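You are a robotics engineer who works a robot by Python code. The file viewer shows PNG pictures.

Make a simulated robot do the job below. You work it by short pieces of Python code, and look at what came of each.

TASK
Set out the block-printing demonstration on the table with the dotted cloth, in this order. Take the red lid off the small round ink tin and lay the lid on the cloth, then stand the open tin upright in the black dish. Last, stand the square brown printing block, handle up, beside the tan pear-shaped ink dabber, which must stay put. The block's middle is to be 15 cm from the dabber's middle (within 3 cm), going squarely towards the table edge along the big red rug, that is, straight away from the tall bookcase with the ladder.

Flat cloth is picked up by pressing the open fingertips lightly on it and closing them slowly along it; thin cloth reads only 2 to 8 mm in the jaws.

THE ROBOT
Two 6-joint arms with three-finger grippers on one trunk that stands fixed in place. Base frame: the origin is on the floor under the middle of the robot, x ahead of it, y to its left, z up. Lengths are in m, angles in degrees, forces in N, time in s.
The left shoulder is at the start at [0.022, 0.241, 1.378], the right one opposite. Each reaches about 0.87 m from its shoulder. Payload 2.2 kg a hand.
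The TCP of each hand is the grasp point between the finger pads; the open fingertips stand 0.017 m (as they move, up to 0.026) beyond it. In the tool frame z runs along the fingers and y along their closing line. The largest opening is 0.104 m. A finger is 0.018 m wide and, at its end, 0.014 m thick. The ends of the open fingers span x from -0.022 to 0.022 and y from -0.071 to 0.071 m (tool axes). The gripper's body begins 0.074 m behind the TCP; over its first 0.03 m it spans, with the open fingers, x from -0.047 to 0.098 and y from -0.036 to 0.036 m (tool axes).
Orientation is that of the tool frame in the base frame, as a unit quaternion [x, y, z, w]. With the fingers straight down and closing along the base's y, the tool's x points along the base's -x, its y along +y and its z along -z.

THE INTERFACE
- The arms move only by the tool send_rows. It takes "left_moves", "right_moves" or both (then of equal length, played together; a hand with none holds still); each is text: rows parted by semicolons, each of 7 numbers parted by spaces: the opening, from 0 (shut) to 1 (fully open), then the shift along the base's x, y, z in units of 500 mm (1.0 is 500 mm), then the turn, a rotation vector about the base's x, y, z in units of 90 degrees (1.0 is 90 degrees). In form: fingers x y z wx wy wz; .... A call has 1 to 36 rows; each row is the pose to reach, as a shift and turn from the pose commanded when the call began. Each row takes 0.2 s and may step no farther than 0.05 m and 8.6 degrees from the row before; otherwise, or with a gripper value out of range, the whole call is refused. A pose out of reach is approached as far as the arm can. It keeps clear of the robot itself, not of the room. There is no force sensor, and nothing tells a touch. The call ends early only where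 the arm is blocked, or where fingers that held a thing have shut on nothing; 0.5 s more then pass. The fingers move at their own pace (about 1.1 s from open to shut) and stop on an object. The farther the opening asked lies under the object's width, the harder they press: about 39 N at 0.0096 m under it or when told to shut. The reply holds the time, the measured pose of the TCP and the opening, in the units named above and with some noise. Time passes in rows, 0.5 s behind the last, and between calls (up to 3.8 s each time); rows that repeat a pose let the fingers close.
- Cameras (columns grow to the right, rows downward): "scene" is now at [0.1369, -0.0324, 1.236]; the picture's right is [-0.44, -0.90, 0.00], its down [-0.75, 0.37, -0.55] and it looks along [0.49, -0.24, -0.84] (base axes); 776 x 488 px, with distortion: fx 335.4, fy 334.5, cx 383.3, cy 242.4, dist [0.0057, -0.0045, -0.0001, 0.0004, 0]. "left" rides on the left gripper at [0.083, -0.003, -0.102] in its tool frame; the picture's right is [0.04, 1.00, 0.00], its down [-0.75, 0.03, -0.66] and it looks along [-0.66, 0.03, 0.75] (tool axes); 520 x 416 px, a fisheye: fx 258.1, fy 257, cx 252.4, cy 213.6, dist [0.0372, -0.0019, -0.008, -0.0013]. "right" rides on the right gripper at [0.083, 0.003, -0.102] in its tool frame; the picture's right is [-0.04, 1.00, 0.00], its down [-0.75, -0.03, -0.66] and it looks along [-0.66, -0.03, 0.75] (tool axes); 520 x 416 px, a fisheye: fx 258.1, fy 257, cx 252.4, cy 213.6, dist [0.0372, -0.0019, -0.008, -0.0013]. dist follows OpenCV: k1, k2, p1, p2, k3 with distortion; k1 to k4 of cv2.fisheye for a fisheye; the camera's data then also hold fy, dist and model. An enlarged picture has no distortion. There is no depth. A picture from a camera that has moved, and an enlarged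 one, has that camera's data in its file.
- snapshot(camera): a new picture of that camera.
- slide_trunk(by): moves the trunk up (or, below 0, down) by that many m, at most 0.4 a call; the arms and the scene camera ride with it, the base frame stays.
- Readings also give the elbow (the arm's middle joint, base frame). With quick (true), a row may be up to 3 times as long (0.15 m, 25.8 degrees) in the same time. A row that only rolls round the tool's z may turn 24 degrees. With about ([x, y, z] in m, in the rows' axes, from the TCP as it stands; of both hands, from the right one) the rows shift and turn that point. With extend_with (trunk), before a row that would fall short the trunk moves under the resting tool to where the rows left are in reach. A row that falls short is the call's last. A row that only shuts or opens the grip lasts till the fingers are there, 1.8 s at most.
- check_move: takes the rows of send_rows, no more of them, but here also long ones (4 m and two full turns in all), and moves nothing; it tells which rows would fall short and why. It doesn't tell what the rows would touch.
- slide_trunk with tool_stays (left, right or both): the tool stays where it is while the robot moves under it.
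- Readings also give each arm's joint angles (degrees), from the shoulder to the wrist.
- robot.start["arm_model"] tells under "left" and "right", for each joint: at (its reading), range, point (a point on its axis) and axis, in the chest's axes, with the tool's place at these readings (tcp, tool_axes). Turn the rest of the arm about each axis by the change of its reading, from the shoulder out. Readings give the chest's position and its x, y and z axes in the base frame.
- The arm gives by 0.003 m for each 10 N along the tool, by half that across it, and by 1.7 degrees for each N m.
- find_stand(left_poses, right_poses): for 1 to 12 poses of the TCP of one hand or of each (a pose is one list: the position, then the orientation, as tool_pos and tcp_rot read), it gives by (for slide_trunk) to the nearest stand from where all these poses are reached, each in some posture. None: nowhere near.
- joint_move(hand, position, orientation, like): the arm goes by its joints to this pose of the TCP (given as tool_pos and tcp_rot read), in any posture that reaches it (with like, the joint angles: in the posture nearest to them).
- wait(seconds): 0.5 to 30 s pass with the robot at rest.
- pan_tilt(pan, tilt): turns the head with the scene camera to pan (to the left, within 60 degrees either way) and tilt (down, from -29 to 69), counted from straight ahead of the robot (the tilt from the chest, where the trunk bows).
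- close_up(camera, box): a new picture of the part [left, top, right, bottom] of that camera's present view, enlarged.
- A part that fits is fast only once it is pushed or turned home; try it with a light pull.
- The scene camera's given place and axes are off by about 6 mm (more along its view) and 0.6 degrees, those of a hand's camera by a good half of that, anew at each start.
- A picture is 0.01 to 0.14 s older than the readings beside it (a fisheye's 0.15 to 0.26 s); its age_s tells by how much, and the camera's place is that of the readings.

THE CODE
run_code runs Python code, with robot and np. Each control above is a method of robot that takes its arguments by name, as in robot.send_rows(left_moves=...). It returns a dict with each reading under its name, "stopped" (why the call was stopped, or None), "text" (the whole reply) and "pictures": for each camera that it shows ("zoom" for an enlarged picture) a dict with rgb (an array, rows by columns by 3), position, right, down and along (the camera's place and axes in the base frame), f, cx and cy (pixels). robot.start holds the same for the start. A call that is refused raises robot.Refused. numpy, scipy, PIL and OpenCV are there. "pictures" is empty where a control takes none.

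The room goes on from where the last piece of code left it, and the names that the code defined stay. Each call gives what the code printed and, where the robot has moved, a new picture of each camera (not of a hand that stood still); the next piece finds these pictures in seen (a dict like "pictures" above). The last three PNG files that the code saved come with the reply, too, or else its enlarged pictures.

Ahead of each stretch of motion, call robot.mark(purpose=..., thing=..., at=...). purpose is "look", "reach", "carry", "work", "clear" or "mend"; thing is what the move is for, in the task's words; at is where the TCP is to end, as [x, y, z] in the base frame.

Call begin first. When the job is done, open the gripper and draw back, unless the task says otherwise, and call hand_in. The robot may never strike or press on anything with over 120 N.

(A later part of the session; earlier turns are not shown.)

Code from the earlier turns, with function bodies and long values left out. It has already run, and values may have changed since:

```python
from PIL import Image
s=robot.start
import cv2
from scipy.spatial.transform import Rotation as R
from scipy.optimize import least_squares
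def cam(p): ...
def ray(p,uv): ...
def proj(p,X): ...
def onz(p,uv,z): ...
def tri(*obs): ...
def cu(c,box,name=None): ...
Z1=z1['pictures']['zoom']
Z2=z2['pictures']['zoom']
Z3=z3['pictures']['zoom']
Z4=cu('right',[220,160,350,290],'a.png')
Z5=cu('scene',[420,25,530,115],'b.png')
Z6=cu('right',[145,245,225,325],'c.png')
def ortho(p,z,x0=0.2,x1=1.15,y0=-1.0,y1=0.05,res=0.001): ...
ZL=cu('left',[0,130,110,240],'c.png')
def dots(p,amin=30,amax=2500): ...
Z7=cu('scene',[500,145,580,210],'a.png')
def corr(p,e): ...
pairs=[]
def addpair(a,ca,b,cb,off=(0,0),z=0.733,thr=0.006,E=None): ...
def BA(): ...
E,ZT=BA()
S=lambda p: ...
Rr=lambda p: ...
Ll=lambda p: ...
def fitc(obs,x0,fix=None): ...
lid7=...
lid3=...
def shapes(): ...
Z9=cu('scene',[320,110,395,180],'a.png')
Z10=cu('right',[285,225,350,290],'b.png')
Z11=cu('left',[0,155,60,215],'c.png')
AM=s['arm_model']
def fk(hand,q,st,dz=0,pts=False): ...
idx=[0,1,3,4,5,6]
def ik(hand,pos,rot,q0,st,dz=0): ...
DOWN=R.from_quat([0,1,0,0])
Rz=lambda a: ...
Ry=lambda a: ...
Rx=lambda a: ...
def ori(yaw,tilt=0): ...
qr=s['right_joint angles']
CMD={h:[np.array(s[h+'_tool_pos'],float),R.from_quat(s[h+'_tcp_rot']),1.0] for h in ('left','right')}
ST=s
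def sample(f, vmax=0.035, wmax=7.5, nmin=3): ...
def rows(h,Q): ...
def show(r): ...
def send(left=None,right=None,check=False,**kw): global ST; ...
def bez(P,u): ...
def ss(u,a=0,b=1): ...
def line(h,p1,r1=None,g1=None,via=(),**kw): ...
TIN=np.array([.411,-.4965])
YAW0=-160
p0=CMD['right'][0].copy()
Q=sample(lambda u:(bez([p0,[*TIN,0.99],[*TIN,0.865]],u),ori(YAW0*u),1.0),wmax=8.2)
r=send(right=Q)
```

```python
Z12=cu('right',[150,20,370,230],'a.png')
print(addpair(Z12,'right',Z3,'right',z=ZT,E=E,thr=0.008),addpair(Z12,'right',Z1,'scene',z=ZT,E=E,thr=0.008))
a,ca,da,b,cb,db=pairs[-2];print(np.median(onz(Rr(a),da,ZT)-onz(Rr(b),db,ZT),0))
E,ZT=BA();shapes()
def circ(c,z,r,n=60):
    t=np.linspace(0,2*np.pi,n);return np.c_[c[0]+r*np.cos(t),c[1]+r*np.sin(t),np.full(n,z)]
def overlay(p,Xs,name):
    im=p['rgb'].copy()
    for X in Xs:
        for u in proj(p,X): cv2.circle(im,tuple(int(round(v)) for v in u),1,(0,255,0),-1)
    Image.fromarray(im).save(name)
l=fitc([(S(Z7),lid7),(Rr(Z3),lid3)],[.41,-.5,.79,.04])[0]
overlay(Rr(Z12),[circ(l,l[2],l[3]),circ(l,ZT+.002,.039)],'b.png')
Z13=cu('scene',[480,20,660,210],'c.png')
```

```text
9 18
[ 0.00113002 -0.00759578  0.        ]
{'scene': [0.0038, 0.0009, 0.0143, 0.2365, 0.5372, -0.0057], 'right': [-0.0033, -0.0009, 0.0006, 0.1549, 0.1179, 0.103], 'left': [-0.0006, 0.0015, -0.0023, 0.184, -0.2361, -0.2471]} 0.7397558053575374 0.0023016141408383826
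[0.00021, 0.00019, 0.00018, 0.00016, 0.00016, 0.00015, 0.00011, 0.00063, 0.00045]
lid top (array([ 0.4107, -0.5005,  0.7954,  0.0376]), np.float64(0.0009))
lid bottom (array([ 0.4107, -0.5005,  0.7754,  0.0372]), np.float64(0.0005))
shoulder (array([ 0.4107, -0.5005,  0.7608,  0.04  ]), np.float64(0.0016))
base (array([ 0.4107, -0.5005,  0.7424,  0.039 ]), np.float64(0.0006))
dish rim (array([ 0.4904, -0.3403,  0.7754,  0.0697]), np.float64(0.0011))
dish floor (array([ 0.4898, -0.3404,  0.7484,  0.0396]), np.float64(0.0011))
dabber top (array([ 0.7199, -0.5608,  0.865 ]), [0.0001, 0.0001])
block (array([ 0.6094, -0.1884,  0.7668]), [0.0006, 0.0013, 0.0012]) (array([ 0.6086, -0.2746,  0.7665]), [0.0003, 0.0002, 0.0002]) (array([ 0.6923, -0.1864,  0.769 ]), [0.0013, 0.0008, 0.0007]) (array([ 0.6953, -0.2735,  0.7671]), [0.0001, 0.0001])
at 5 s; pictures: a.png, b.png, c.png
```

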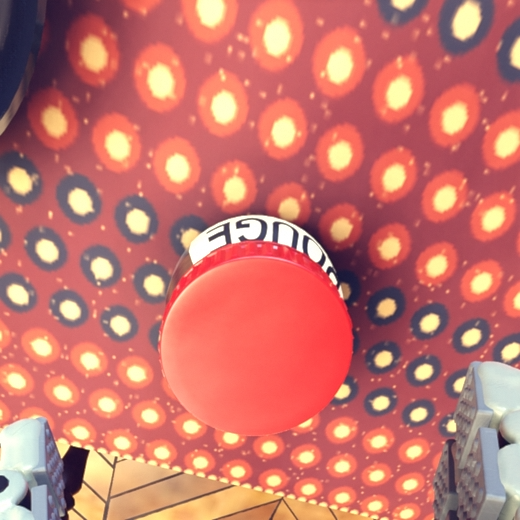

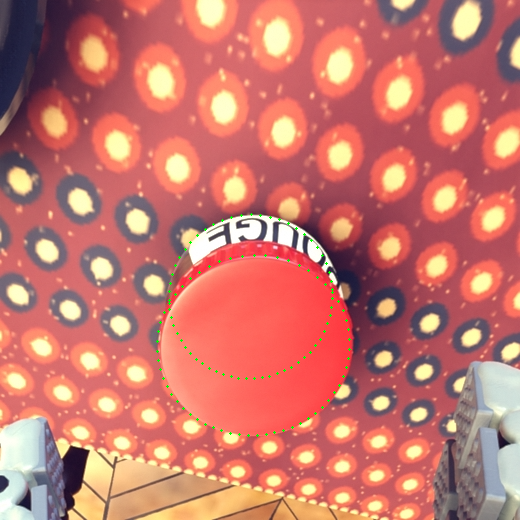

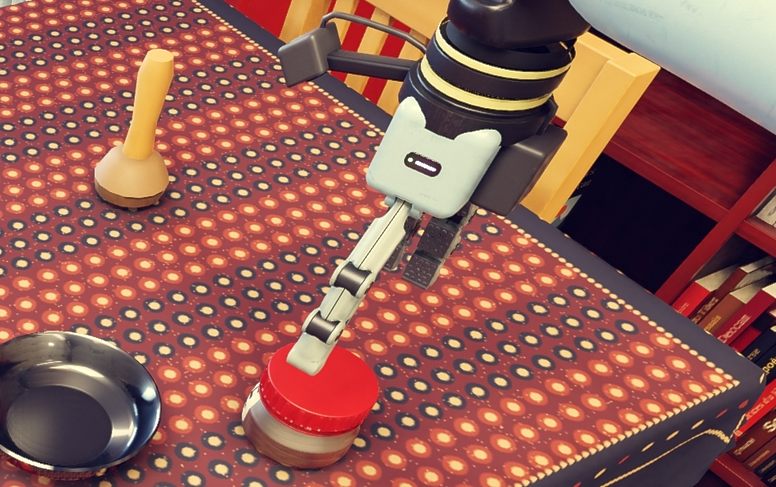

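```python
pairs=pairs[:-2]
print(addpair(Z12,'right',Z3,'right',z=ZT,E=E,thr=0.004),addpair(Z12,'right',Z1,'scene',z=ZT,E=E,thr=0.004))
E,ZT=BA()
l=fitc([(S(Z7),lid7),(Rr(Z3),lid3)],[.41,-.5,.79,.04])[0];print(l)
TIN=l[:2].copy();ZG=l[2]+0.0065
assert np.linalg.norm(TIN-[.4107,-.5005])<0.003 and abs(ZG-0.802)<0.003
robot.mark(purpose='reach',thing='red lid of the ink tin',at=[*TIN,ZG])
Q=line('right',[*TIN,ZG],via=[[*TIN,0.84]],vmax=0.02)
Q.append((Q[-1][0],Q[-1][1],0.58))
r=send(right=Q)
Z14=cu('scene',[490,110,610,210],'a.png')
```

```text
32 41
{'scene': [0.0034, 0.0014, 0.0128, 0.197, 0.492, 0.0369], 'right': [-0.0041, -0.0015, 0.0002, 0.1535, 0.1912, 0.1447], 'left': [0.0023, 0.0023, -0.002, 0.2049, -0.2363, -0.1982]} 0.7379216512198578 0.0023748863579116973
[0.00021, 0.00018, 0.00017, 0.0002, 0.00017, 0.00021, 0.00012, 0.0005, 0.00056]
[ 0.411  -0.5014  0.7937  0.0377]
stopped: None t 7.3
left [0.5017, 0.2411, 0.9797] [-0.001, 1.0, 0.0, 0.001] 0.1039 [26.8, 0.0, 0.0, 88.9, 0.0, -115.1, 0.0] cmd [0.5013 0.2412 0.9801]
right [0.4113, -0.5014, 0.8003] [0.985, 0.174, 0.002, -0.002] 0.0741 [12.7, 30.7, 0.0, 63.6, 30.7, -79.4, 146.6] cmd [ 0.411  -0.5014  0.8002]
chest [0.0026, 0.0004, 1.3781]
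at 7 s; pictures: scene, right, a.png
```

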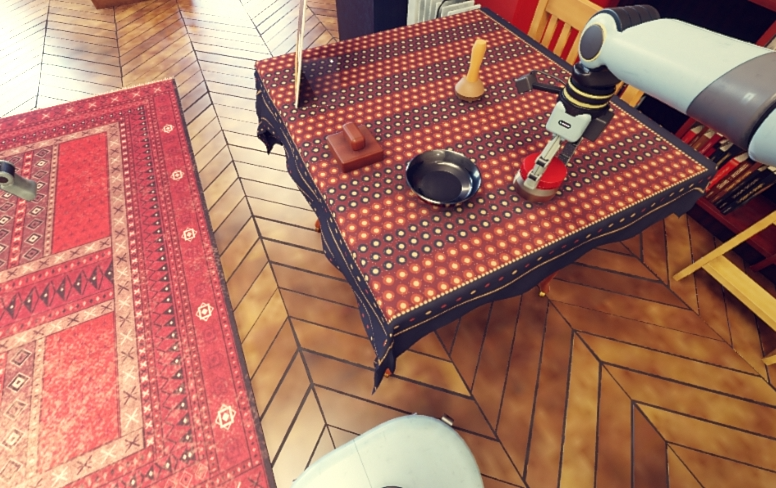

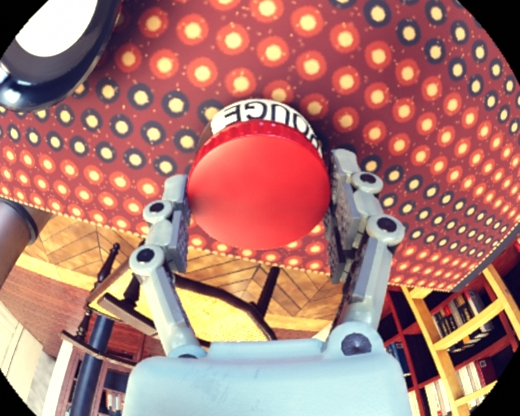

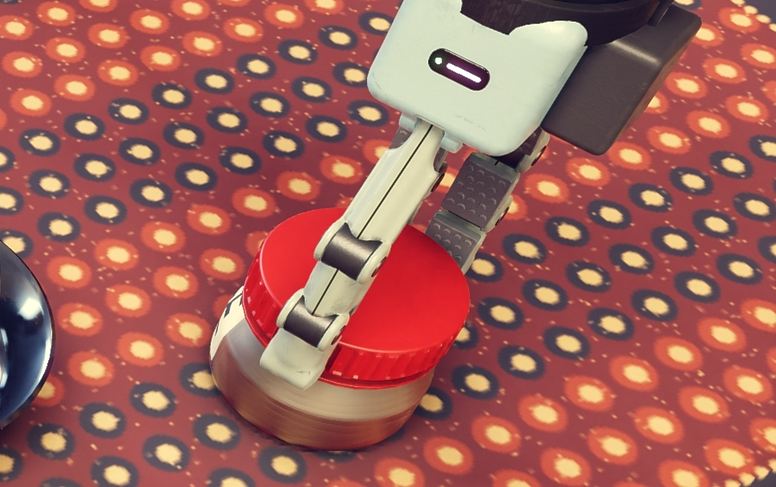

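```python
Z15=cu('right',[150,50,370,270])
robot.mark(purpose='work',thing='red lid of the ink tin',at=[*TIN,ZG+0.02])
r=send(right=line('right',[*TIN,ZG+0.02],vmax=0.01))
Z16=cu('scene',[490,110,610,210],'a.png');Z17=cu('right',[150,50,370,270],'b.png')
```

```text
stopped: None t 8.8
left [0.5017, 0.241, 0.9797] [-0.001, 1.0, 0.0, 0.001] 0.1039 [26.8, 0.0, 0.0, 88.9, 0.0, -115.1, 0.0] cmd [0.5013 0.2412 0.9801]
right [0.41, -0.5005, 0.8188] [0.985, 0.174, 0.002, -0.002] 0.0741 [11.6, 32.1, 0.0, 68.2, 31.9, -82.6, 148.5] cmd [ 0.411  -0.5014  0.8202]
chest [0.0026, 0.0002, 1.3781]
at 9 s; pictures: scene, right, a.png, b.png
```

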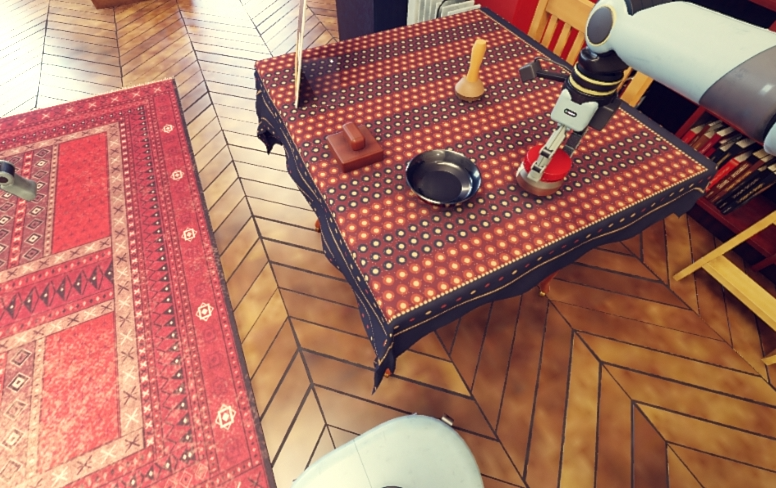

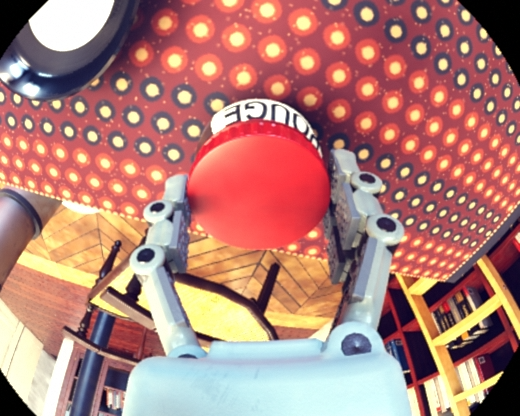

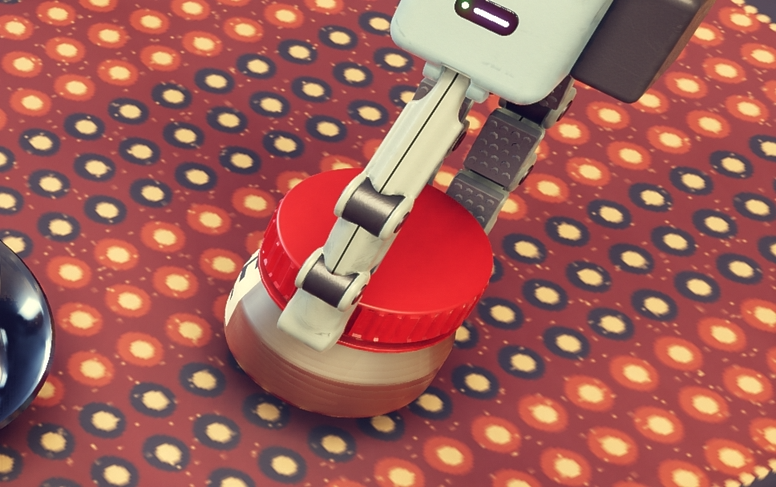

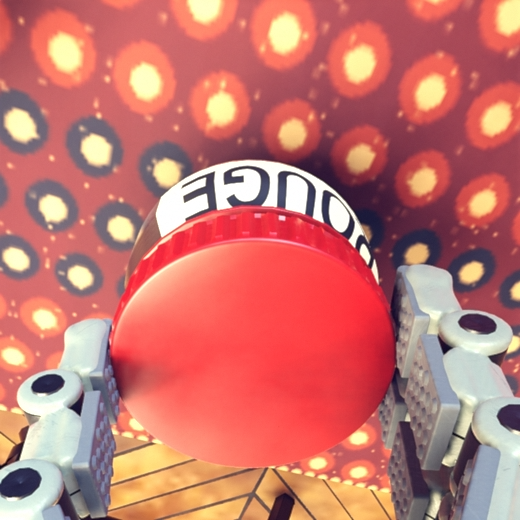

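```python
def intool(p,uv,st,h,axis,val):
    C,d=ray(p,uv);Rt=R.from_quat(st[h+'_tcp_rot']);C=Rt.inv().apply(C-np.array(st[h+'_tool_pos']));d=Rt.inv().apply(d)
    return (C+d*(val-C[axis])/d[axis]).round(4)
for uv in [(110,322),(112,424),(93,392),(102,517),(48,384),(20,482)]: print(uv,intool(Rr(Z17),uv,ST,'right',0,0.009))
for uv in [(398,278),(405,372),(423,338),(432,468),(477,323)]: print(uv,intool(Rr(Z17),uv,ST,'right',0,0.022))
for uv in [(279,327),(326,350),(298,272),(346,303),(304,262),(353,290)]: print('scene',uv,intool(S(Z16),uv,ST,'right',1,-0.052))
for W in ([.42,-.16],[.43,-.17],[.44,-.18]):
  for z in (.88,.90):
    print(W,z,'R',ik('right',W+[z+.053],ori(-160),ST['right_joint angles'],ST))
    for y in (-75,-82): print('     L',y,ik('left',W+[z],ori(y,90),[20,0,0,60,60,-60,0],ST))
```

```text
(110, 322) [ 0.009  -0.0396  0.0198]
(112, 424) [ 0.009  -0.031  -0.0221]
(93, 392) [ 0.009  -0.0377 -0.0109]
(102, 517) [ 0.009  -0.0282 -0.0465]
(48, 384) [ 0.009  -0.0495 -0.0072]
(20, 482) [ 0.009  -0.0463 -0.0377]
(398, 278) [0.022  0.038  0.0144]
(405, 372) [ 0.022   0.0301 -0.0237]
(423, 338) [ 0.022   0.0368 -0.0124]
(432, 468) [ 0.022   0.0282 -0.0483]
(477, 323) [ 0.022   0.05   -0.0074]
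scene (279, 327) [ 0.0079 -0.052   0.0161]
scene (326, 350) [-0.0102 -0.052   0.0146]
scene (298, 272) [ 0.0107 -0.052  -0.0084]
scene (346, 303) [-0.0083 -0.052  -0.0069]
scene (304, 262) [ 0.0105 -0.052  -0.0132]
scene (353, 290) [-0.0082 -0.052  -0.0129]
[0.42, -0.16] 0.88 R (array([  11.2,  -14.9,    0. ,  100.8,  -15.8, -111.2,  157. ]), 0.0)
     L -75 (array([  13. ,  -19.3,    0. ,   43.3,   85.4,  -63.6, -125.5]), 0.0)
     L -82 (array([  19.5,  -17.9,    0. ,   34.5,   84.5,  -68.8, -126.6]), 0.0)
[0.42, -0.16] 0.9 R (array([  12.2,  -15.6,    0. ,  103.2,  -16.8, -114.4,  156.1]), 0.0)
     L -75 (array([   9.8,  -20.4,    0. ,   51.8,   81.2,  -64.3, -119.5]), 0.0)
     L -82 (array([  15.3,  -19. ,    0. ,   45. ,   80.4,  -69.7, -119.7]), 0.0)
[0.43, -0.17] 0.88 R (array([  12.8,  -12.6,    0. ,   99.1,  -13.3, -111.3,  157.9]), 0.0)
     L -75 (array([  16.7,  -19.7,    0. ,   37.6,   87.2,  -62.4, -128. ]), 0.0)
     L -82 (array([  24.7,  -18.3,    0. ,   25.6,   87.3,  -67.4, -130.8]), 0.0)
[0.43, -0.17] 0.9 R (array([  13.9,  -13.2,    0. ,  101.5,  -14.1, -114.6,  157.1]), 0.0)
     L -75 (array([  12.8,  -20.8,    0. ,   47.3,   82.3,  -63. , -121.3]), 0.0)
     L -82 (array([  18.9,  -19.4,    0. ,   39.3,   81.8,  -68.3, -122. ]), 0.0)
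[0.44, -0.18] 0.88 R (array([  14.5,  -10.5,    0. ,   97.3,  -10.9, -111.2,  158.6]), 0.0)
     L -75 (array([  21.2,  -20. ,    0. ,   30.1,   90.1,  -61.2, -131.7]), 0.0)
     L -82 (array([  33. ,  -18.6,    0. ,   10.5,   92.7,  -65.8, -138.5]), 2.3)
[0.44, -0.18] 0.9 R (array([  15.5,  -10.9,    0. ,   99.6,  -11.6, -114.5,  158. ]), 0.0)
     L -75 (array([  16.2,  -21.2,    0. ,   41.9,   84. ,  -61.7, -123.5]), 0.0)
     L -82 (array([  23.2,  -19.7,    0. ,   32. ,   84.1,  -66.8, -125.2]), 0.0)
at 9 s; pictures: none, as the robot has not moved
```

```python
W=np.array([.422,-.168]);ZW=0.920;LY=-75
ax=ori(LY,90).apply([0,0,1])
LG=np.r_[W,ZW-0.0014-0.052]-ax*0.006
LP=LG-ax*0.07
QR=line('right',[*W,ZW],via=[[*TIN,ZW],[.405,-.46,ZW+.01]],vmax=0.028)
pl,rl,_=CMD['left'];v=(ori(LY,90)*rl.inv()).as_rotvec()
QL=sample(lambda u:(bez([pl,[.47,.17,.90],LP-ax*0.1,LP],u),R.from_rotvec(v*u)*rl,1.0),vmax=0.03,wmax=7)
print(len(QR),len(QL))
q=ST['left_joint angles']
for p,r_,g in QL:
    q,e=ik('left',p,r_,q,ST);print(p.round(3),q,e)
print([x[0].round(3).tolist() for x in QR])
send(left=QL,right=QR,check=True)
```

```text
17 19
[0.5   0.238 0.976] [ 2.550e+01 -1.000e-01  0.000e+00  9.030e+01  1.000e+00 -1.139e+02
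 -4.000e-01] 0.0
[0.496 0.229 0.968] [ 2.270e+01 -1.000e-01  0.000e+00  9.280e+01  3.400e+00 -1.108e+02
 -1.700e+00] 0.0
[0.488 0.213 0.954] [  18.2   -0.4    0.    96.5    7.  -105.5   -4.1] 0.0
[0.48  0.196 0.942] [ 13.7  -0.8   0.   99.4  10.6 -99.9  -7.1] 0.0
[0.471 0.177 0.931] [  9.3  -1.5   0.  101.7  14.1 -93.9 -10.7] 0.0
[0.462 0.157 0.921] [  5.2  -2.4   0.  103.2  17.7 -87.7 -15.2] 0.0
[0.452 0.136 0.912] [  1.4  -3.4   0.  103.7  21.7 -81.6 -20.7] 0.0
[0.443 0.114 0.903] [ -1.9  -4.7   0.  103.5  26.1 -75.8 -27.2] 0.0
[0.434 0.091 0.896] [ -4.6  -6.    0.  102.2  31.2 -70.5 -34.8] 0.0
[0.425 0.068 0.889] [ -6.6  -7.3   0.  100.2  37.1 -66.  -43.5] 0.0
[0.417 0.045 0.884] [ -7.9  -8.5   0.   97.2  43.8 -62.6 -53.2] 0.0
[0.41  0.022 0.879] [ -8.4  -9.7   0.   93.3  51.  -60.5 -63.5] 0.0
[ 0.405 -0.001  0.875] [ -7.9 -10.7   0.   88.6  58.3 -59.6 -74.3] 0.0
[ 0.401 -0.023  0.872] [ -6.6 -11.6   0.   83.   65.6 -59.9 -85.1] 0.0
[ 0.398 -0.044  0.869] [ -4.3 -12.3   0.   76.3  72.4 -61.3 -95.6] 0.0
[ 0.398 -0.065  0.868] [  -0.9  -12.9    0.    68.5   78.6  -63.7 -105.9] 0.0
[ 0.4   -0.081  0.867] [   3.   -13.3    0.    60.3   83.5  -66.3 -114.7] 0.0
[ 0.401 -0.091  0.867] [   6.1  -13.4    0.    54.4   86.3  -68.2 -120.3] 0.0
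[ 0.402 -0.095  0.867] [   7.4  -13.5    0.    51.9   87.4  -68.9 -122.5] 0.0
[[0.411, -0.501, 0.827], [0.411, -0.5, 0.844], [0.41, -0.494, 0.871], [0.41, -0.479, 0.893], [0.41, -0.456, 0.907], [0.41, -0.43, 0.915], [0.411, -0.403, 0.919], [0.412, -0.375, 0.921], [0.413, -0.348, 0.923], [0.414, -0.321, 0.923], [0.415, -0.293, 0.923], [0.417, -0.266, 0.923], [0.418, -0.239, 0.922], [0.42, -0.212, 0.921], [0.421, -0.188, 0.921], [0.422, -0.173, 0.92], [0.422, -0.168, 0.92]]
19 left hand would fall short: row 12, 13, 14, 15, 16, 17, 18, 19 (row 12: the arm would meet the robot's body; short by 0.014 m and 4.0 degrees; no clear posture reaches the last pose from here; with extend_with the robot looks for a place from which the rows are in reach)
right hand would fall short: row 15, 16, 17, 18, 19 (row 15: the arm would meet the robot's body; short by 0.008 m and 0.0 degrees; no clear posture reaches the last pose from here; it does with the tool turned by [14.0, 5.0, 0.0] degrees about the base axes; with extend_with the robot looks for a place from which the rows are in reach)
at 9 s; pictures: scene
```

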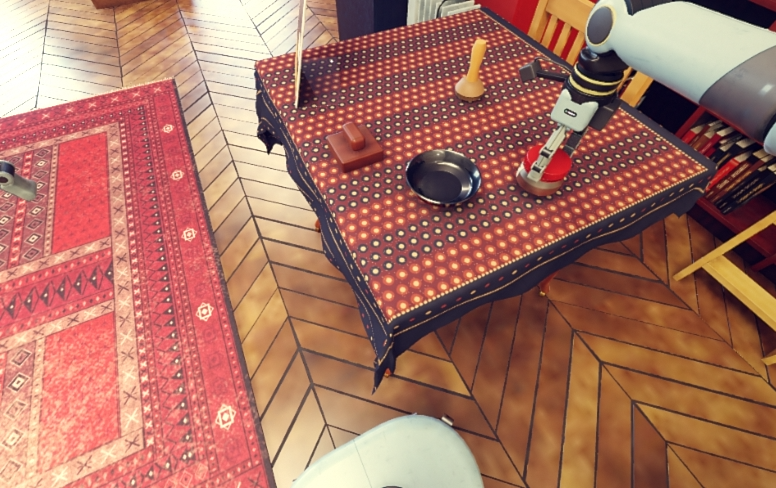

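```python
def chk(h,p,r_):
    t=robot.check_move(**{h+'_moves':rows(h,[(np.array(p,float),r_,CMD[h][2])])})['text']
    return t
import time;t0=time.time()
for x in (.44,.50,.56):
  for y in (-.05,-.10,-.15,-.2):
    z=.92
    print((x,y),'R',ik('right',[x,y,z],ori(-160),ST['right_joint angles'],ST)[0].tolist(),chk('right',[x,y,z],ori(-160))[:110])
    for ly in (-75,-90):
        print('     L',ly,ik('left',[x,y,z-.053],ori(ly,90),[20,0,0,60,60,-60,0],ST)[0].tolist(),chk('left',[x,y,z-.053],ori(ly,90))[:110])
print(time.time()-t0)
```

```text
(0.44, -0.05) R [17.8, -23.0, 0.0, 84.5, -17.4, -105.0, 163.4] right hand would fall short: row 1 (row 1: the arm would meet the robot's body; short by 0.142 m and 0.0 degre
     L -75 [13.9, -8.5, 0.0, 45.2, 92.1, -71.3, -122.8] every row is in reach
     L -90 [34.6, -6.9, 0.0, 10.5, 88.7, -82.9, -135.2] every row is in reach
(0.44, -0.1) R [14.1, -22.6, 0.0, 91.4, -22.8, -105.0, 159.4] right hand would fall short: row 1 (row 1: the arm would meet the robot's body; short by 0.092 m and 0.0 degre
     L -75 [16.3, -13.0, 0.0, 39.7, 90.6, -67.7, -126.2] left hand would fall short: row 1 (row 1: the arm would meet the robot's body; short by 0.162 m and 50.0 degre
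     L -90 [34.5, -11.2, 0.0, 10.5, 87.8, -77.6, -135.1] left hand would fall short: row 1 (row 1: the arm would meet the robot's body; short by 0.066 m and 22.0 degre
(0.44, -0.15) R [13.9, -15.1, 0.0, 94.5, -15.4, -107.8, 158.8] right hand would fall short: row 1 (row 1: the arm would meet the robot's body; short by 0.042 m and 0.0 degre
     L -75 [21.1, -17.1, 0.0, 29.2, 91.9, -63.8, -132.6] left hand would fall short: row 1 (row 1: the arm would meet the robot's body; short by 0.281 m and 76.0 degre
     L -90 [34.4, -15.5, 0.0, 10.5, 86.8, -71.7, -135.0] left hand would fall short: row 1 (row 1: the arm would meet the robot's body; short by 0.207 m and 60.0 degre
(0.44, -0.2) R [13.9, -6.9, 0.0, 96.2, -7.1, -109.7, 159.2] every row is in reach
     L -75 [30.4, -20.9, 0.0, 10.5, 98.9, -59.1, -144.3] left hand would fall short: row 1 (row 1: the arm would meet the robot's body; short by 0.35 m and 85.0 degree
     L -90 [34.3, -19.8, 0.0, 10.5, 85.7, -65.5, -134.7] left hand would fall short: row 1 (row 1: the arm would meet the robot's body; short by 0.319 m and 83.0 degre
(0.5, -0.05) R [27.0, -23.0, 0.0, 71.3, -19.9, -99.6, 167.4] right hand would fall short: row 1 (row 1: the arm would meet the robot's body; short by 0.135 m and 0.0 degre
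     L -75 [34.9, -7.6, 0.0, 10.5, 99.6, -71.3, -137.3] left hand would fall short: row 1 (row 1: the arm is stretched; short by 0.004 m and 1.0 degrees; the last pos
     L -90 [38.4, -6.8, 0.0, 10.5, 88.2, -77.5, -131.3] left hand would fall short: row 1 (row 1: the arm is stretched; short by 0.027 m and 11.0 degrees; the last po
(0.5, -0.1) R [25.0, -18.4, 0.0, 76.8, -17.1, -102.0, 164.2] right hand would fall short: row 1 (row 1: the arm would meet the robot's body; short by 0.081 m and 0.0 degre
     L -75 [34.9, -11.9, 0.0, 10.5, 98.9, -65.9, -138.0] left hand would fall short: row 1 (row 1: the arm would meet the robot's body; short by 0.124 m and 38.0 degre
     L -90 [38.3, -11.0, 0.0, 10.5, 87.3, -72.3, -131.2] left hand would fall short: row 1 (row 1: the arm is stretched; short by 0.035 m and 12.0 degrees; no clear po
(0.5, -0.15) R [24.3, -12.2, 0.0, 80.0, -11.5, -104.1, 162.2] right hand would fall short: row 1 (row 1: the arm would meet the robot's body; short by 0.02 m and 0.0 degree
     L -75 [34.9, -16.3, 0.0, 10.5, 98.2, -60.0, -138.6] left hand would fall short: row 1 (row 1: the arm would meet the robot's body; short by 0.269 m and 74.0 degre
     L -90 [38.3, -15.3, 0.0, 10.5, 86.3, -66.7, -131.0] left hand would fall short: row 1 (row 1: the arm would meet the robot's body; short by 0.18 m and 53.0 degree
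(0.5, -0.2) R [24.0, -5.6, 0.0, 81.9, -5.3, -105.4, 160.8] every row is in reach
     L -75 [34.9, -20.6, 0.0, 10.5, 97.4, -53.7, -139.2] left hand would fall short: row 1 (row 1: the arm would meet the robot's body; short by 0.343 m and 83.0 degre
     L -90 [38.1, -19.5, 0.0, 10.5, 85.1, -60.7, -130.7] left hand would fall short: row 1 (row 1: the arm would meet the robot's body; short by 0.307 m and 81.0 degre
(0.56, -0.05) R [39.8, -19.7, 0.0, 51.6, -15.1, -92.5, 172.0] right hand would fall short: row 1 (row 1: the arm would meet the robot's body; short by 0.098 m and 0.0 degre
     L -75 [38.8, -7.7, 0.0, 10.5, 98.2, -64.8, -133.1] left hand would fall short: row 1 (row 1: the arm is stretched; short by 0.03 m and 11.0 degrees; the last pos
     L -90 [41.8, -6.9, 0.0, 10.5, 87.6, -71.5, -127.8] left hand would fall short: row 1 (row 1: the arm is stretched; short by 0.055 m and 21.0 degrees; the last po
(0.56, -0.1) R [37.4, -15.1, 0.0, 57.6, -12.1, -95.4, 168.1] right hand would fall short: row 1 (row 1: the arm would meet the robot's body; short by 0.025 m and 0.0 degre
     L -75 [38.8, -12.0, 0.0, 10.5, 97.5, -59.7, -133.6] left hand would fall short: row 1 (row 1: the arm would meet the robot's body; short by 0.1 m and 31.0 degrees
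     L -90 [41.7, -11.0, 0.0, 10.5, 86.6, -66.6, -127.6] left hand would fall short: row 1 (row 1: the arm is stretched; short by 0.065 m and 21.0 degrees; the last po
(0.56, -0.15) R [35.9, -10.0, 0.0, 61.6, -8.2, -97.5, 164.8] every row is in reach
     L -75 [38.8, -16.2, 0.0, 10.5, 96.7, -54.1, -134.1] left hand would fall short: row 1 (row 1: the arm would meet the robot's body; short by 0.262 m and 71.0 degre
     L -90 [41.6, -15.1, 0.0, 10.5, 85.6, -61.3, -127.3] left hand would fall short: row 1 (row 1: the arm is stretched; short by 0.078 m and 23.0 degrees; the last po
(0.56, -0.2) R [35.2, -4.6, 0.0, 63.8, -3.8, -98.6, 162.0] every row is in reach
     L -75 [38.8, -20.4, 0.0, 10.5, 95.9, -48.3, -134.4] left hand would fall short: row 1 (row 1: the arm would meet the robot's body; short by 0.339 m and 82.0 degre
     L -90 [41.5, -19.2, 0.0, 10.5, 84.5, -55.7, -126.9] left hand would fall short: row 1 (row 1: the arm would meet the robot's body; short by 0.3 m and 78.0 degrees
15.802231311798096
at 9 s; pictures: scene
```

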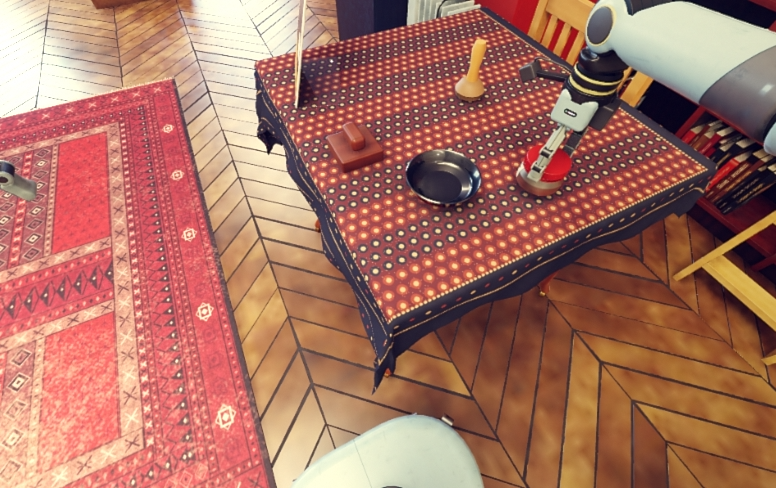

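```python
import re
def chk2(h,L):
    return robot.check_move(**{h+'_moves':rows(h,[(np.array(p,float),r_,CMD[h][2]) for p,r_ in L])})['text']
for x,z in [(.5,.92),(.54,.95),(.56,1.0),(.58,1.0),(.58,1.06),(.60,1.06),(.62,1.1),(.62,1.16)]:
    t=chk2('right',[([x,-.25,z],ori(-160)),([x,0.05,z],ori(-160))])
    m=re.search(r'short by ([\d.]+) m',t);y=0.05-float(m.group(1))
    print('R',x,z,round(y,3),ik('right',[x,y,z],ori(-160),ST['right_joint angles'],ST)[0].tolist(),t[28:90])
for x,z in [(.5,.96),(.54,1.0),(.56,1.03),(.58,1.06),(.60,1.1),(.56,1.1)]:
    t=chk2('left',[([x-.03,0.0,z],ori(-85,90)),([x,0.0,z],ori(-85,90)),([x,-0.25,z],ori(-85,90))])
    m=re.search(r'short by ([\d.]+) m',t);y=-0.25+float(m.group(1))
    print('L',x,z,round(y,3),ik('left',[x,y,z],ori(-85,90),[20,0,0,60,60,-60,0],ST)[0].tolist(),t[28:90])
```

```text
R 0.5 0.92 -0.166 [24.2, -10.1, 0.0, 80.8, -9.6, -104.6, 161.7]  row 2 (row 2: the arm would meet the robot's body; short by 0
R 0.54 0.95 -0.138 [32.7, -12.6, 0.0, 71.9, -11.0, -104.6, 164.0]  row 2 (row 2: the arm would meet the robot's body; short by 0
R 0.56 1.0 -0.123 [38.8, -14.2, 0.0, 70.3, -11.8, -109.2, 165.0]  row 2 (row 2: the arm would meet the robot's body; short by 0
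R 0.58 1.0 -0.102 [43.4, -15.5, 0.0, 61.6, -11.7, -105.4, 167.5]  row 2 (row 2: the arm would meet the robot's body; short by 0
R 0.58 1.06 -0.006 [51.7, -23.0, 0.0, 54.3, -12.2, -107.8, 172.0]  row 1, 2 (row 1: joint 5 at its end (1 is at the shoulder); s
R 0.6 1.06 -0.082 [51.5, -17.1, 0.0, 57.4, -11.3, -109.3, 169.7]  row 2 (row 2: the arm would meet the robot's body; short by 0
R 0.62 1.1 -0.057 [59.7, -18.5, 0.0, 48.5, -9.9, -108.6, 172.0]  row 2 (row 2: joint 6 at its end (1 is at the shoulder); shor
R 0.62 1.16 -0.139 [64.4, -10.7, 0.0, 51.0, -5.5, -115.0, 167.3]  row 1, 2 (row 1: joint 5 at its end (1 is at the shoulder); s
L 0.5 0.96 -0.077 [25.4, -10.6, 0.0, 46.6, 83.8, -78.0, -108.2] row 3 (row 3: the arm would meet the robot's body; short by 0.
L 0.54 1.0 -0.101 [33.3, -12.6, 0.0, 40.8, 83.1, -75.7, -106.0] row 3 (row 3: the arm would meet the robot's body; short by 0.
L 0.56 1.03 -0.112 [36.9, -13.6, 0.0, 39.9, 82.3, -74.8, -103.0] row 3 (row 3: the arm would meet the robot's body; short by 0.
L 0.58 1.06 -0.127 [41.7, -14.8, 0.0, 36.8, 82.0, -73.3, -101.3] row 3 (row 3: the arm would meet the robot's body; short by 0.
L 0.6 1.1 -0.139 [46.3, -15.9, 0.0, 35.5, 81.3, -72.2, -97.7] row 3 (row 3: the arm would meet the robot's body; short by 0.
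L 0.56 1.1 -0.085 [32.5, -12.7, 0.0, 60.8, 78.6, -78.9, -86.5] row 3 (row 3: the arm would meet the robot's body; short by 0.
at 9 s; pictures: scene
```

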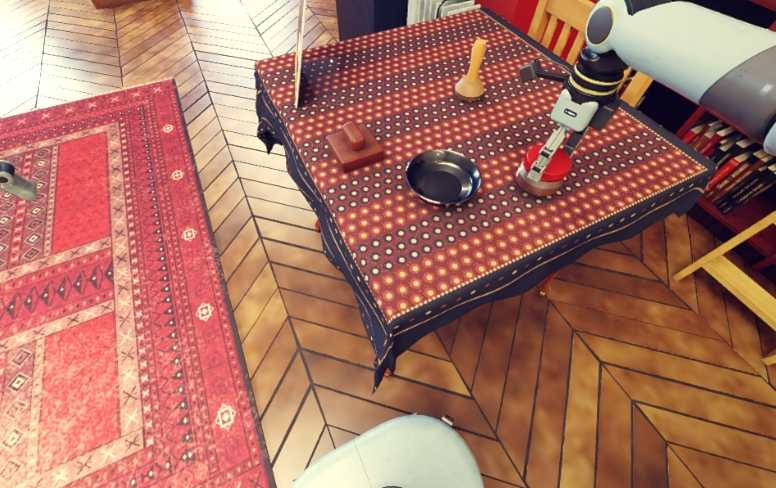

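```python
def marg(q): return min(q[1]+4.0+0.256*q[0],(q[3]-12)/6,(q[5]+115)/2)
best=[]
for x in (.585,.595,.605,.615):
  for y in (-.105,-.115,-.125):
    for zl in (1.02,1.035,1.05,1.065):
      q1,e1=ik('right',[x,y,zl+.053],ori(-150),[50,-14,0,55,-10,-108,160],ST);q2,e2=ik('right',[x,y,zl+.085],ori(0),[50,-14,0,55,-10,-108,0],ST)
      for ly in (-75,-82,-88):
        a_=ori(ly,90).apply([0,0,1])
        q3,e3=ik('left',np.array([x,y,zl])-a_*.006,ori(ly,90),[40,-12,0,40,82,-73,-100],ST)
        if e1+e2+e3<.5: best.append((round(min(marg(q1),marg(q2),marg(q3)),2),x,y,zl,ly,q1.tolist(),q2[5],q3.tolist()))
for b in sorted(best,reverse=True)[:14]: print(b)
```

```text
(np.float64(0.9), 0.615, -0.105, 1.02, -75, [54.7, -14.2, 0.0, 54.4, -8.7, -109.3, 158.7], np.float64(-113.2), [45.5, -12.1, 0.0, 22.8, 91.3, -65.0, -113.6])
(np.float64(0.65), 0.615, -0.115, 1.02, -75, [54.4, -13.3, 0.0, 55.3, -8.3, -109.8, 158.0], np.float64(-113.7), [47.5, -12.9, 0.0, 18.7, 92.5, -64.2, -116.0])
(np.float64(0.05), 0.615, -0.105, 1.035, -75, [55.7, -14.3, 0.0, 55.3, -8.7, -111.2, 158.7], np.float64(-114.9), [42.0, -12.5, 0.0, 32.2, 87.7, -65.1, -106.9])
(np.float64(-0.25), 0.615, -0.125, 1.02, -75, [54.0, -12.3, 0.0, 56.2, -7.7, -110.3, 157.2], np.float64(-114.2), [51.5, -13.6, 0.0, 10.5, 95.3, -63.4, -120.8])
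at 9 s; pictures: none, as the robot has not moved
```

```python
best=[]
for x in (.60,.61,.62,.63,.64):
  for y in (-.085,-.095,-.105,-.115):
    for zl in (1.0,1.01,1.02,1.03,1.04,1.055):
      q1,e1=ik('right',[x,y,zl+.053],ori(-150),[50,-14,0,55,-10,-108,160],ST);q2,e2=ik('right',[x,y,zl+.085],ori(0),[50,-14,0,55,-10,-108,0],ST)
      if e1+e2>.5: continue
      for ly in (-68,-74,-80):
        a_=ori(ly,90).apply([0,0,1])
        q3,e3=ik('left',np.array([x,y,zl])-a_*.006,ori(ly,90),[40,-12,0,40,82,-73,-100],ST)
        if e3<.5: best.append((round(float(min(marg(q1),marg(q2),marg(q3))),2),x,y,zl,ly,q1.tolist(),float(q2[5]),q3.tolist()))
for b in sorted(best,reverse=True)[:14]: print(b)
```

```text
(3.28, 0.64, -0.085, 1.03, -68, [63.4, -14.8, 0.0, 39.1, -6.9, -102.8, 161.8], -106.8, [41.7, -11.4, 0.0, 32.1, 90.8, -59.3, -108.5])
(2.88, 0.63, -0.085, 1.01, -68, [59.3, -15.2, 0.0, 43.5, -8.0, -103.1, 161.3], -107.3, [41.1, -11.3, 0.0, 29.3, 92.8, -59.6, -112.5])
(2.72, 0.64, -0.085, 1.04, -68, [63.9, -14.9, 0.0, 40.0, -6.8, -104.1, 161.7], -107.9, [40.3, -11.6, 0.0, 36.6, 88.6, -59.3, -105.0])
(2.7, 0.64, -0.085, 1.055, -74, [64.8, -15.0, 0.0, 41.0, -6.7, -106.0, 161.7], -109.5, [46.6, -10.6, 0.0, 28.2, 89.6, -65.3, -106.6])
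(2.61, 0.64, -0.095, 1.03, -68, [62.7, -14.0, 0.0, 40.7, -6.7, -103.6, 160.9], -107.6, [42.6, -12.3, 0.0, 30.2, 91.2, -58.5, -109.8])
(2.56, 0.63, -0.085, 1.02, -68, [59.7, -15.3, 0.0, 44.4, -8.0, -104.5, 161.2], -108.5, [39.3, -11.5, 0.0, 34.5, 90.3, -59.5, -108.5])
(2.52, 0.63, -0.095, 1.01, -68, [58.6, -14.3, 0.0, 44.9, -7.7, -103.8, 160.4], -108.0, [42.2, -12.1, 0.0, 27.1, 93.3, -58.8, -113.9])
(2.51, 0.62, -0.085, 1.0, -68, [55.9, -15.6, 0.0, 48.0, -9.1, -104.3, 160.7], -108.5, [38.7, -11.4, 0.0, 31.6, 92.4, -59.8, -112.5])
(2.38, 0.64, -0.085, 1.02, -68, [63.0, -14.8, 0.0, 38.2, -6.9, -101.4, 161.8], -105.6, [43.8, -11.2, 0.0, 26.3, 93.5, -59.5, -112.8])
(2.32, 0.64, -0.095, 1.055, -74, [64.1, -14.1, 0.0, 42.5, -6.5, -106.8, 160.8], -110.3, [47.6, -11.4, 0.0, 25.9, 89.9, -64.5, -107.9])
(2.1, 0.63, -0.085, 1.04, -74, [60.8, -15.4, 0.0, 45.9, -7.9, -107.0, 161.2], -110.8, [44.5, -10.6, 0.0, 29.1, 89.7, -65.5, -107.8])
(2.09, 0.64, -0.105, 1.03, -68, [62.0, -13.1, 0.0, 42.2, -6.4, -104.3, 160.0], -108.3, [43.7, -13.1, 0.0, 27.9, 91.8, -57.7, -111.2])
(2.05, 0.63, -0.105, 1.01, -68, [58.1, -13.4, 0.0, 46.2, -7.4, -104.4, 159.6], -108.6, [43.5, -12.9, 0.0, 24.3, 94.2, -58.1, -115.7])
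(2.0, 0.64, -0.095, 1.04, -68, [63.2, -14.0, 0.0, 41.5, -6.6, -104.9, 160.8], -108.7, [41.0, -12.5, 0.0, 35.0, 88.8, -58.5, -106.0])
at 9 s; pictures: none, as the robot has not moved
```

```python
W=np.array([.63,-.10]);ZW=1.075;LY=-68;YAW1=-154
ax=ori(LY,90).apply([0,0,1])
LG=np.r_[W,ZW-0.0014-0.052]-ax*0.006
LP=LG-ax*0.07
QR=line('right',[*W,ZW],ori(YAW1),via=[[.42,-.49,.92],[.59,-.28,1.05]],vmax=0.032)
pl,rl,_=CMD['left'];v=(ori(LY,90)*rl.inv()).as_rotvec()
QL=sample(lambda u:(bez([pl,[.55,.17,.98],LP-ax*0.08,LP],u),R.from_rotvec(v*u)*rl,1.0),vmax=0.03,wmax=7,nmin=len(QR))
c=send(left=QL,right=QR,check=True)
c2=send(left=QL+[(LG,ori(LY,90),1.0)],right=QR,check=True)
if 'every row is in reach' in c['text'] and 'every row is in reach' in c2['text']:
    robot.mark(purpose='carry',thing='ink tin, to the left hand that is to hold it',at=[*W,ZW])
    r=send(left=QL,right=QR)
```

```text
20 every row is in reach
21 every row is in reach
stopped: None t 13.9
left [0.6025, -0.03, 1.0213] [0.395, 0.588, -0.394, 0.585] 0.1039 [29.2, -7.7, 0.0, 53.2, 86.9, -63.4, -98.6] cmd [ 0.6015 -0.0295  1.0216]
right [0.629, -0.0997, 1.075] [0.975, 0.224, 0.0, 0.001] 0.0741 [58.6, -14.1, 0.0, 47.5, -7.7, -106.2, 163.9] cmd [ 0.63  -0.1    1.075]
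chest [0.0027, 0.0005, 1.3774]
at 14 s; pictures: scene, right, left
```

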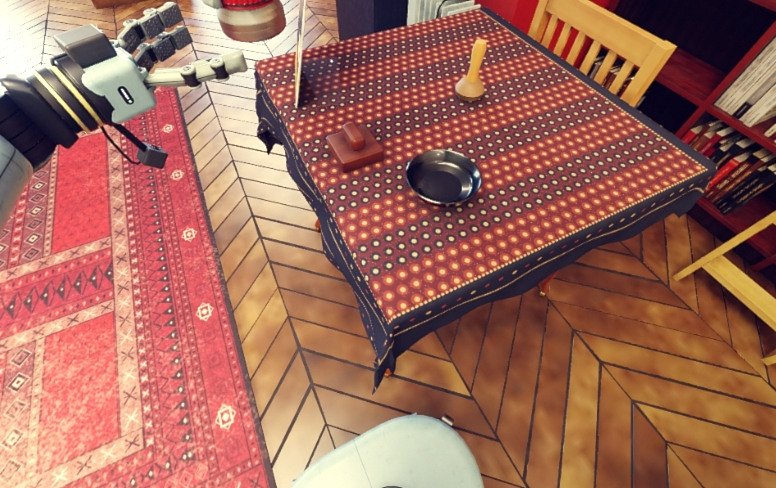

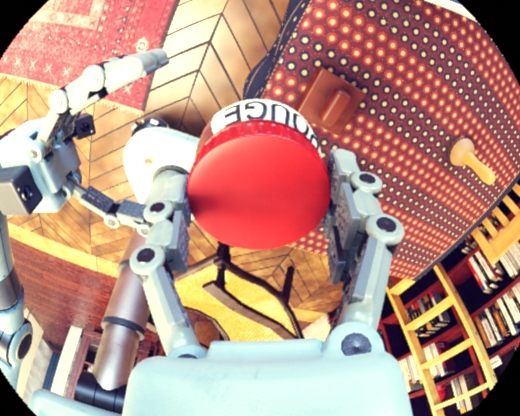

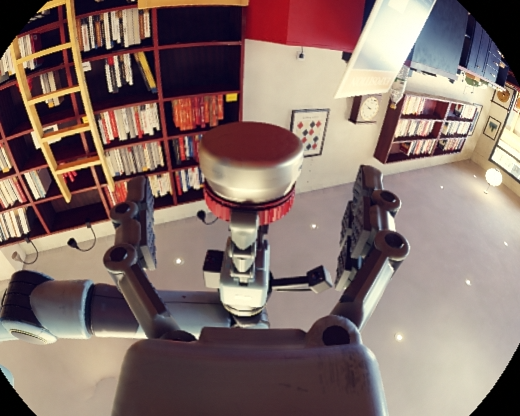

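```python
Z18=cu('left',[180,110,320,260],'a.png')
tp=np.array(ST['right_tool_pos']);zb=tp[2]-(ZG-ZT)
print(zb)
overlay(Ll(Z18),[circ(tp,zb+.003,.039),circ(tp,zb+.021,.040),circ(tp,zb+.0355,.0372)],'b.png')
Z19=cu('scene',[150,0,300,95])
overlay(S(Z19),[circ(tp,zb+.003,.039),circ(tp,zb+.021,.040),circ(tp,zb+.0355,.0372)],'c.png')
```

```text
1.0127216512198578
at 14 s; pictures: a.png, b.png, c.png
```

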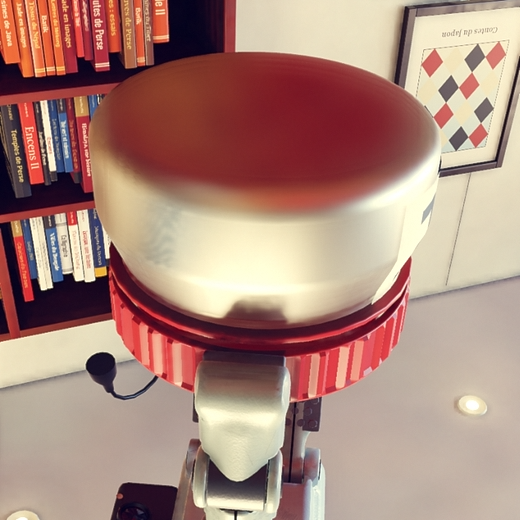

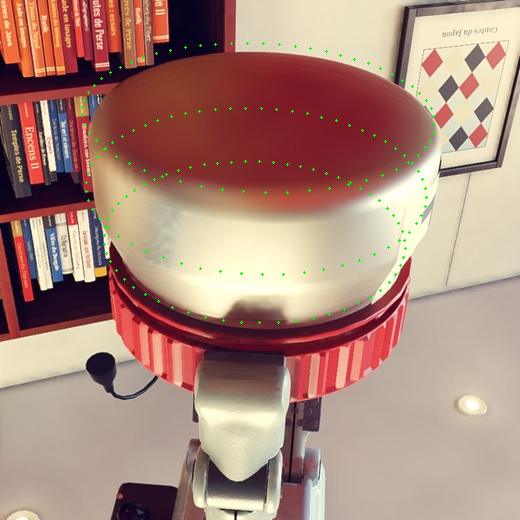

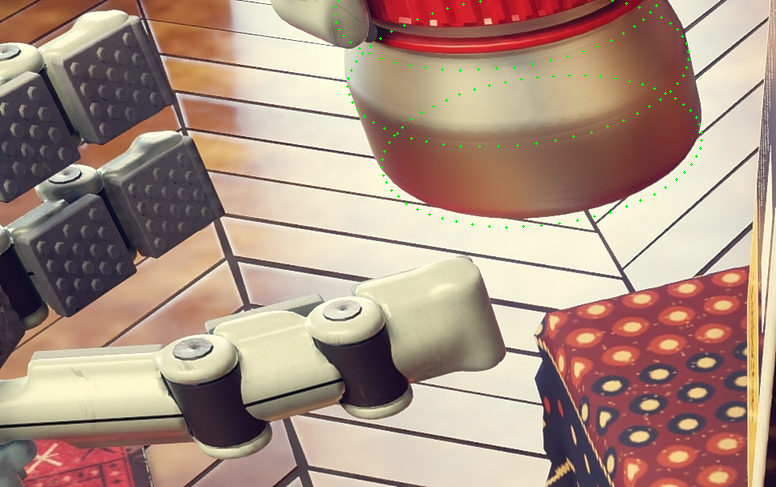

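```python
LG=np.array([.6285,-.0995,1.0237])-ax*0.006
robot.mark(purpose='reach',thing='ink tin (hold its body)',at=LG.tolist())
Q=line('left',LG,vmax=0.022);Q.append((Q[-1][0],Q[-1][1],0.6))
r=send(left=Q)
Z20=cu('left',[150,80,370,300],'a.png');Z21=cu('scene',[170,0,320,95],'b.png');Z22=cu('right',[110,30,370,290],'c.png')
```

```text
stopped: None t 16.5
left [0.6267, -0.0935, 1.0218] [0.395, 0.589, -0.395, 0.584] 0.0781 [38.7, -13.0, 0.0, 35.8, 88.8, -58.1, -107.3] cmd [ 0.6263 -0.0939  1.0237]
right [0.6288, -0.0994, 1.0755] [0.975, 0.224, -0.001, 0.001] 0.0741 [58.7, -14.1, 0.0, 47.4, -7.7, -106.3, 164.0] cmd [ 0.63  -0.1    1.075]
chest [0.0028, 0.0004, 1.3774]
at 17 s; pictures: scene, left, a.png, b.png, c.png
```

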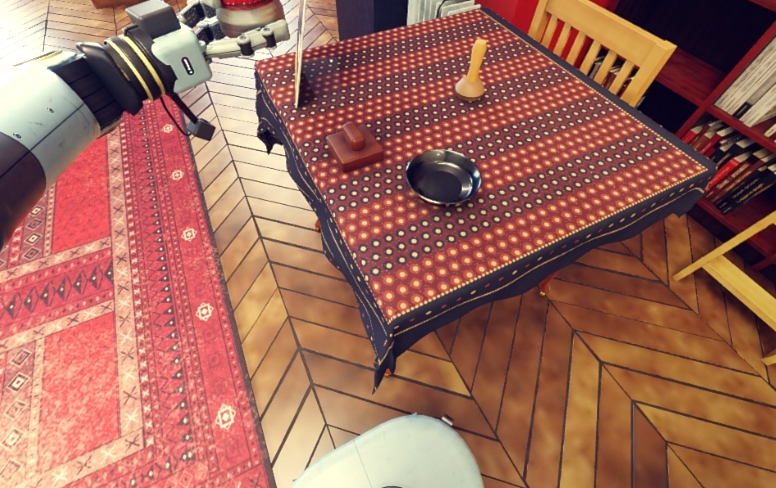

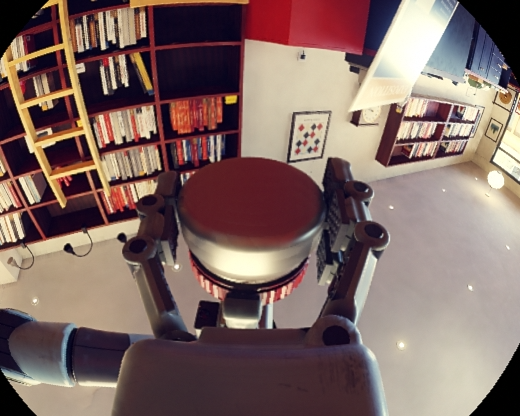

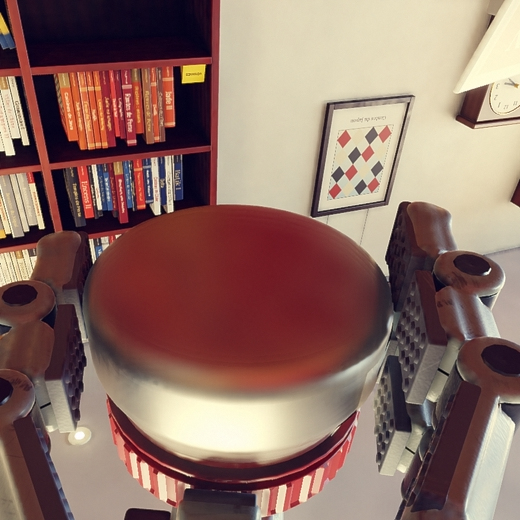

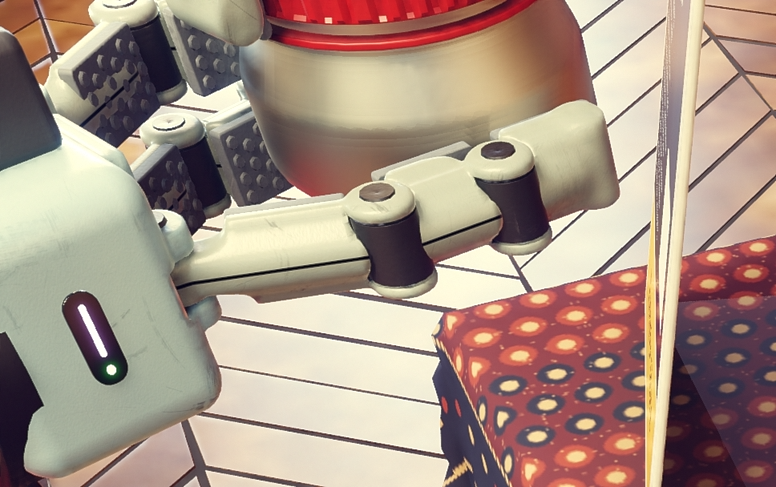

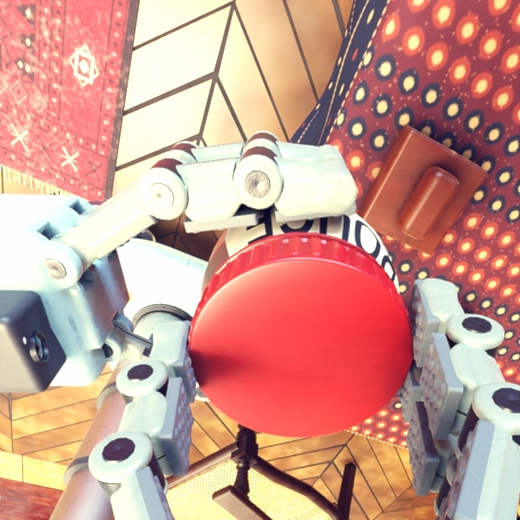

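```python
def twist(y0,y1,dz,**kw):
    p0,_,g=CMD['right']
    return sample(lambda u:(p0+np.array([0,0,dz*u]),ori(y0+(y1-y0)*u),g),**kw)
c=send(right=twist(YAW1,176,0.003,wmax=15),check=True)
if 'every row' in c['text']:
    robot.mark(purpose='work',thing='red lid (unscrew)',at=[*W,ZW+.001])
    r=send(right=twist(YAW1,YAW1+90,0.0008,wmax=8.3))
    Z20=cu('left',[150,130,370,350],'a.png');Z21=cu('scene',[170,0,320,95],'b.png');Z22=cu('right',[110,30,370,290],'c.png')
```

```text
25 every row is in reach
stopped: None t 19.7
left [0.625, -0.0919, 1.0218] [0.395, 0.586, -0.396, 0.586] 0.0763 [38.9, -12.7, 0.0, 35.3, 89.5, -58.6, -108.0] cmd [ 0.6263 -0.0939  1.0237]
right [0.63, -0.1024, 1.0763] [0.529, 0.849, -0.003, 0.001] 0.0741 [58.9, -14.0, 0.0, 47.2, -8.1, -106.2, 73.6] cmd [ 0.63   -0.1     1.0758]
chest [0.0028, 0.0004, 1.3774]
at 20 s; pictures: scene, right, left, a.png, b.png, c.png
```

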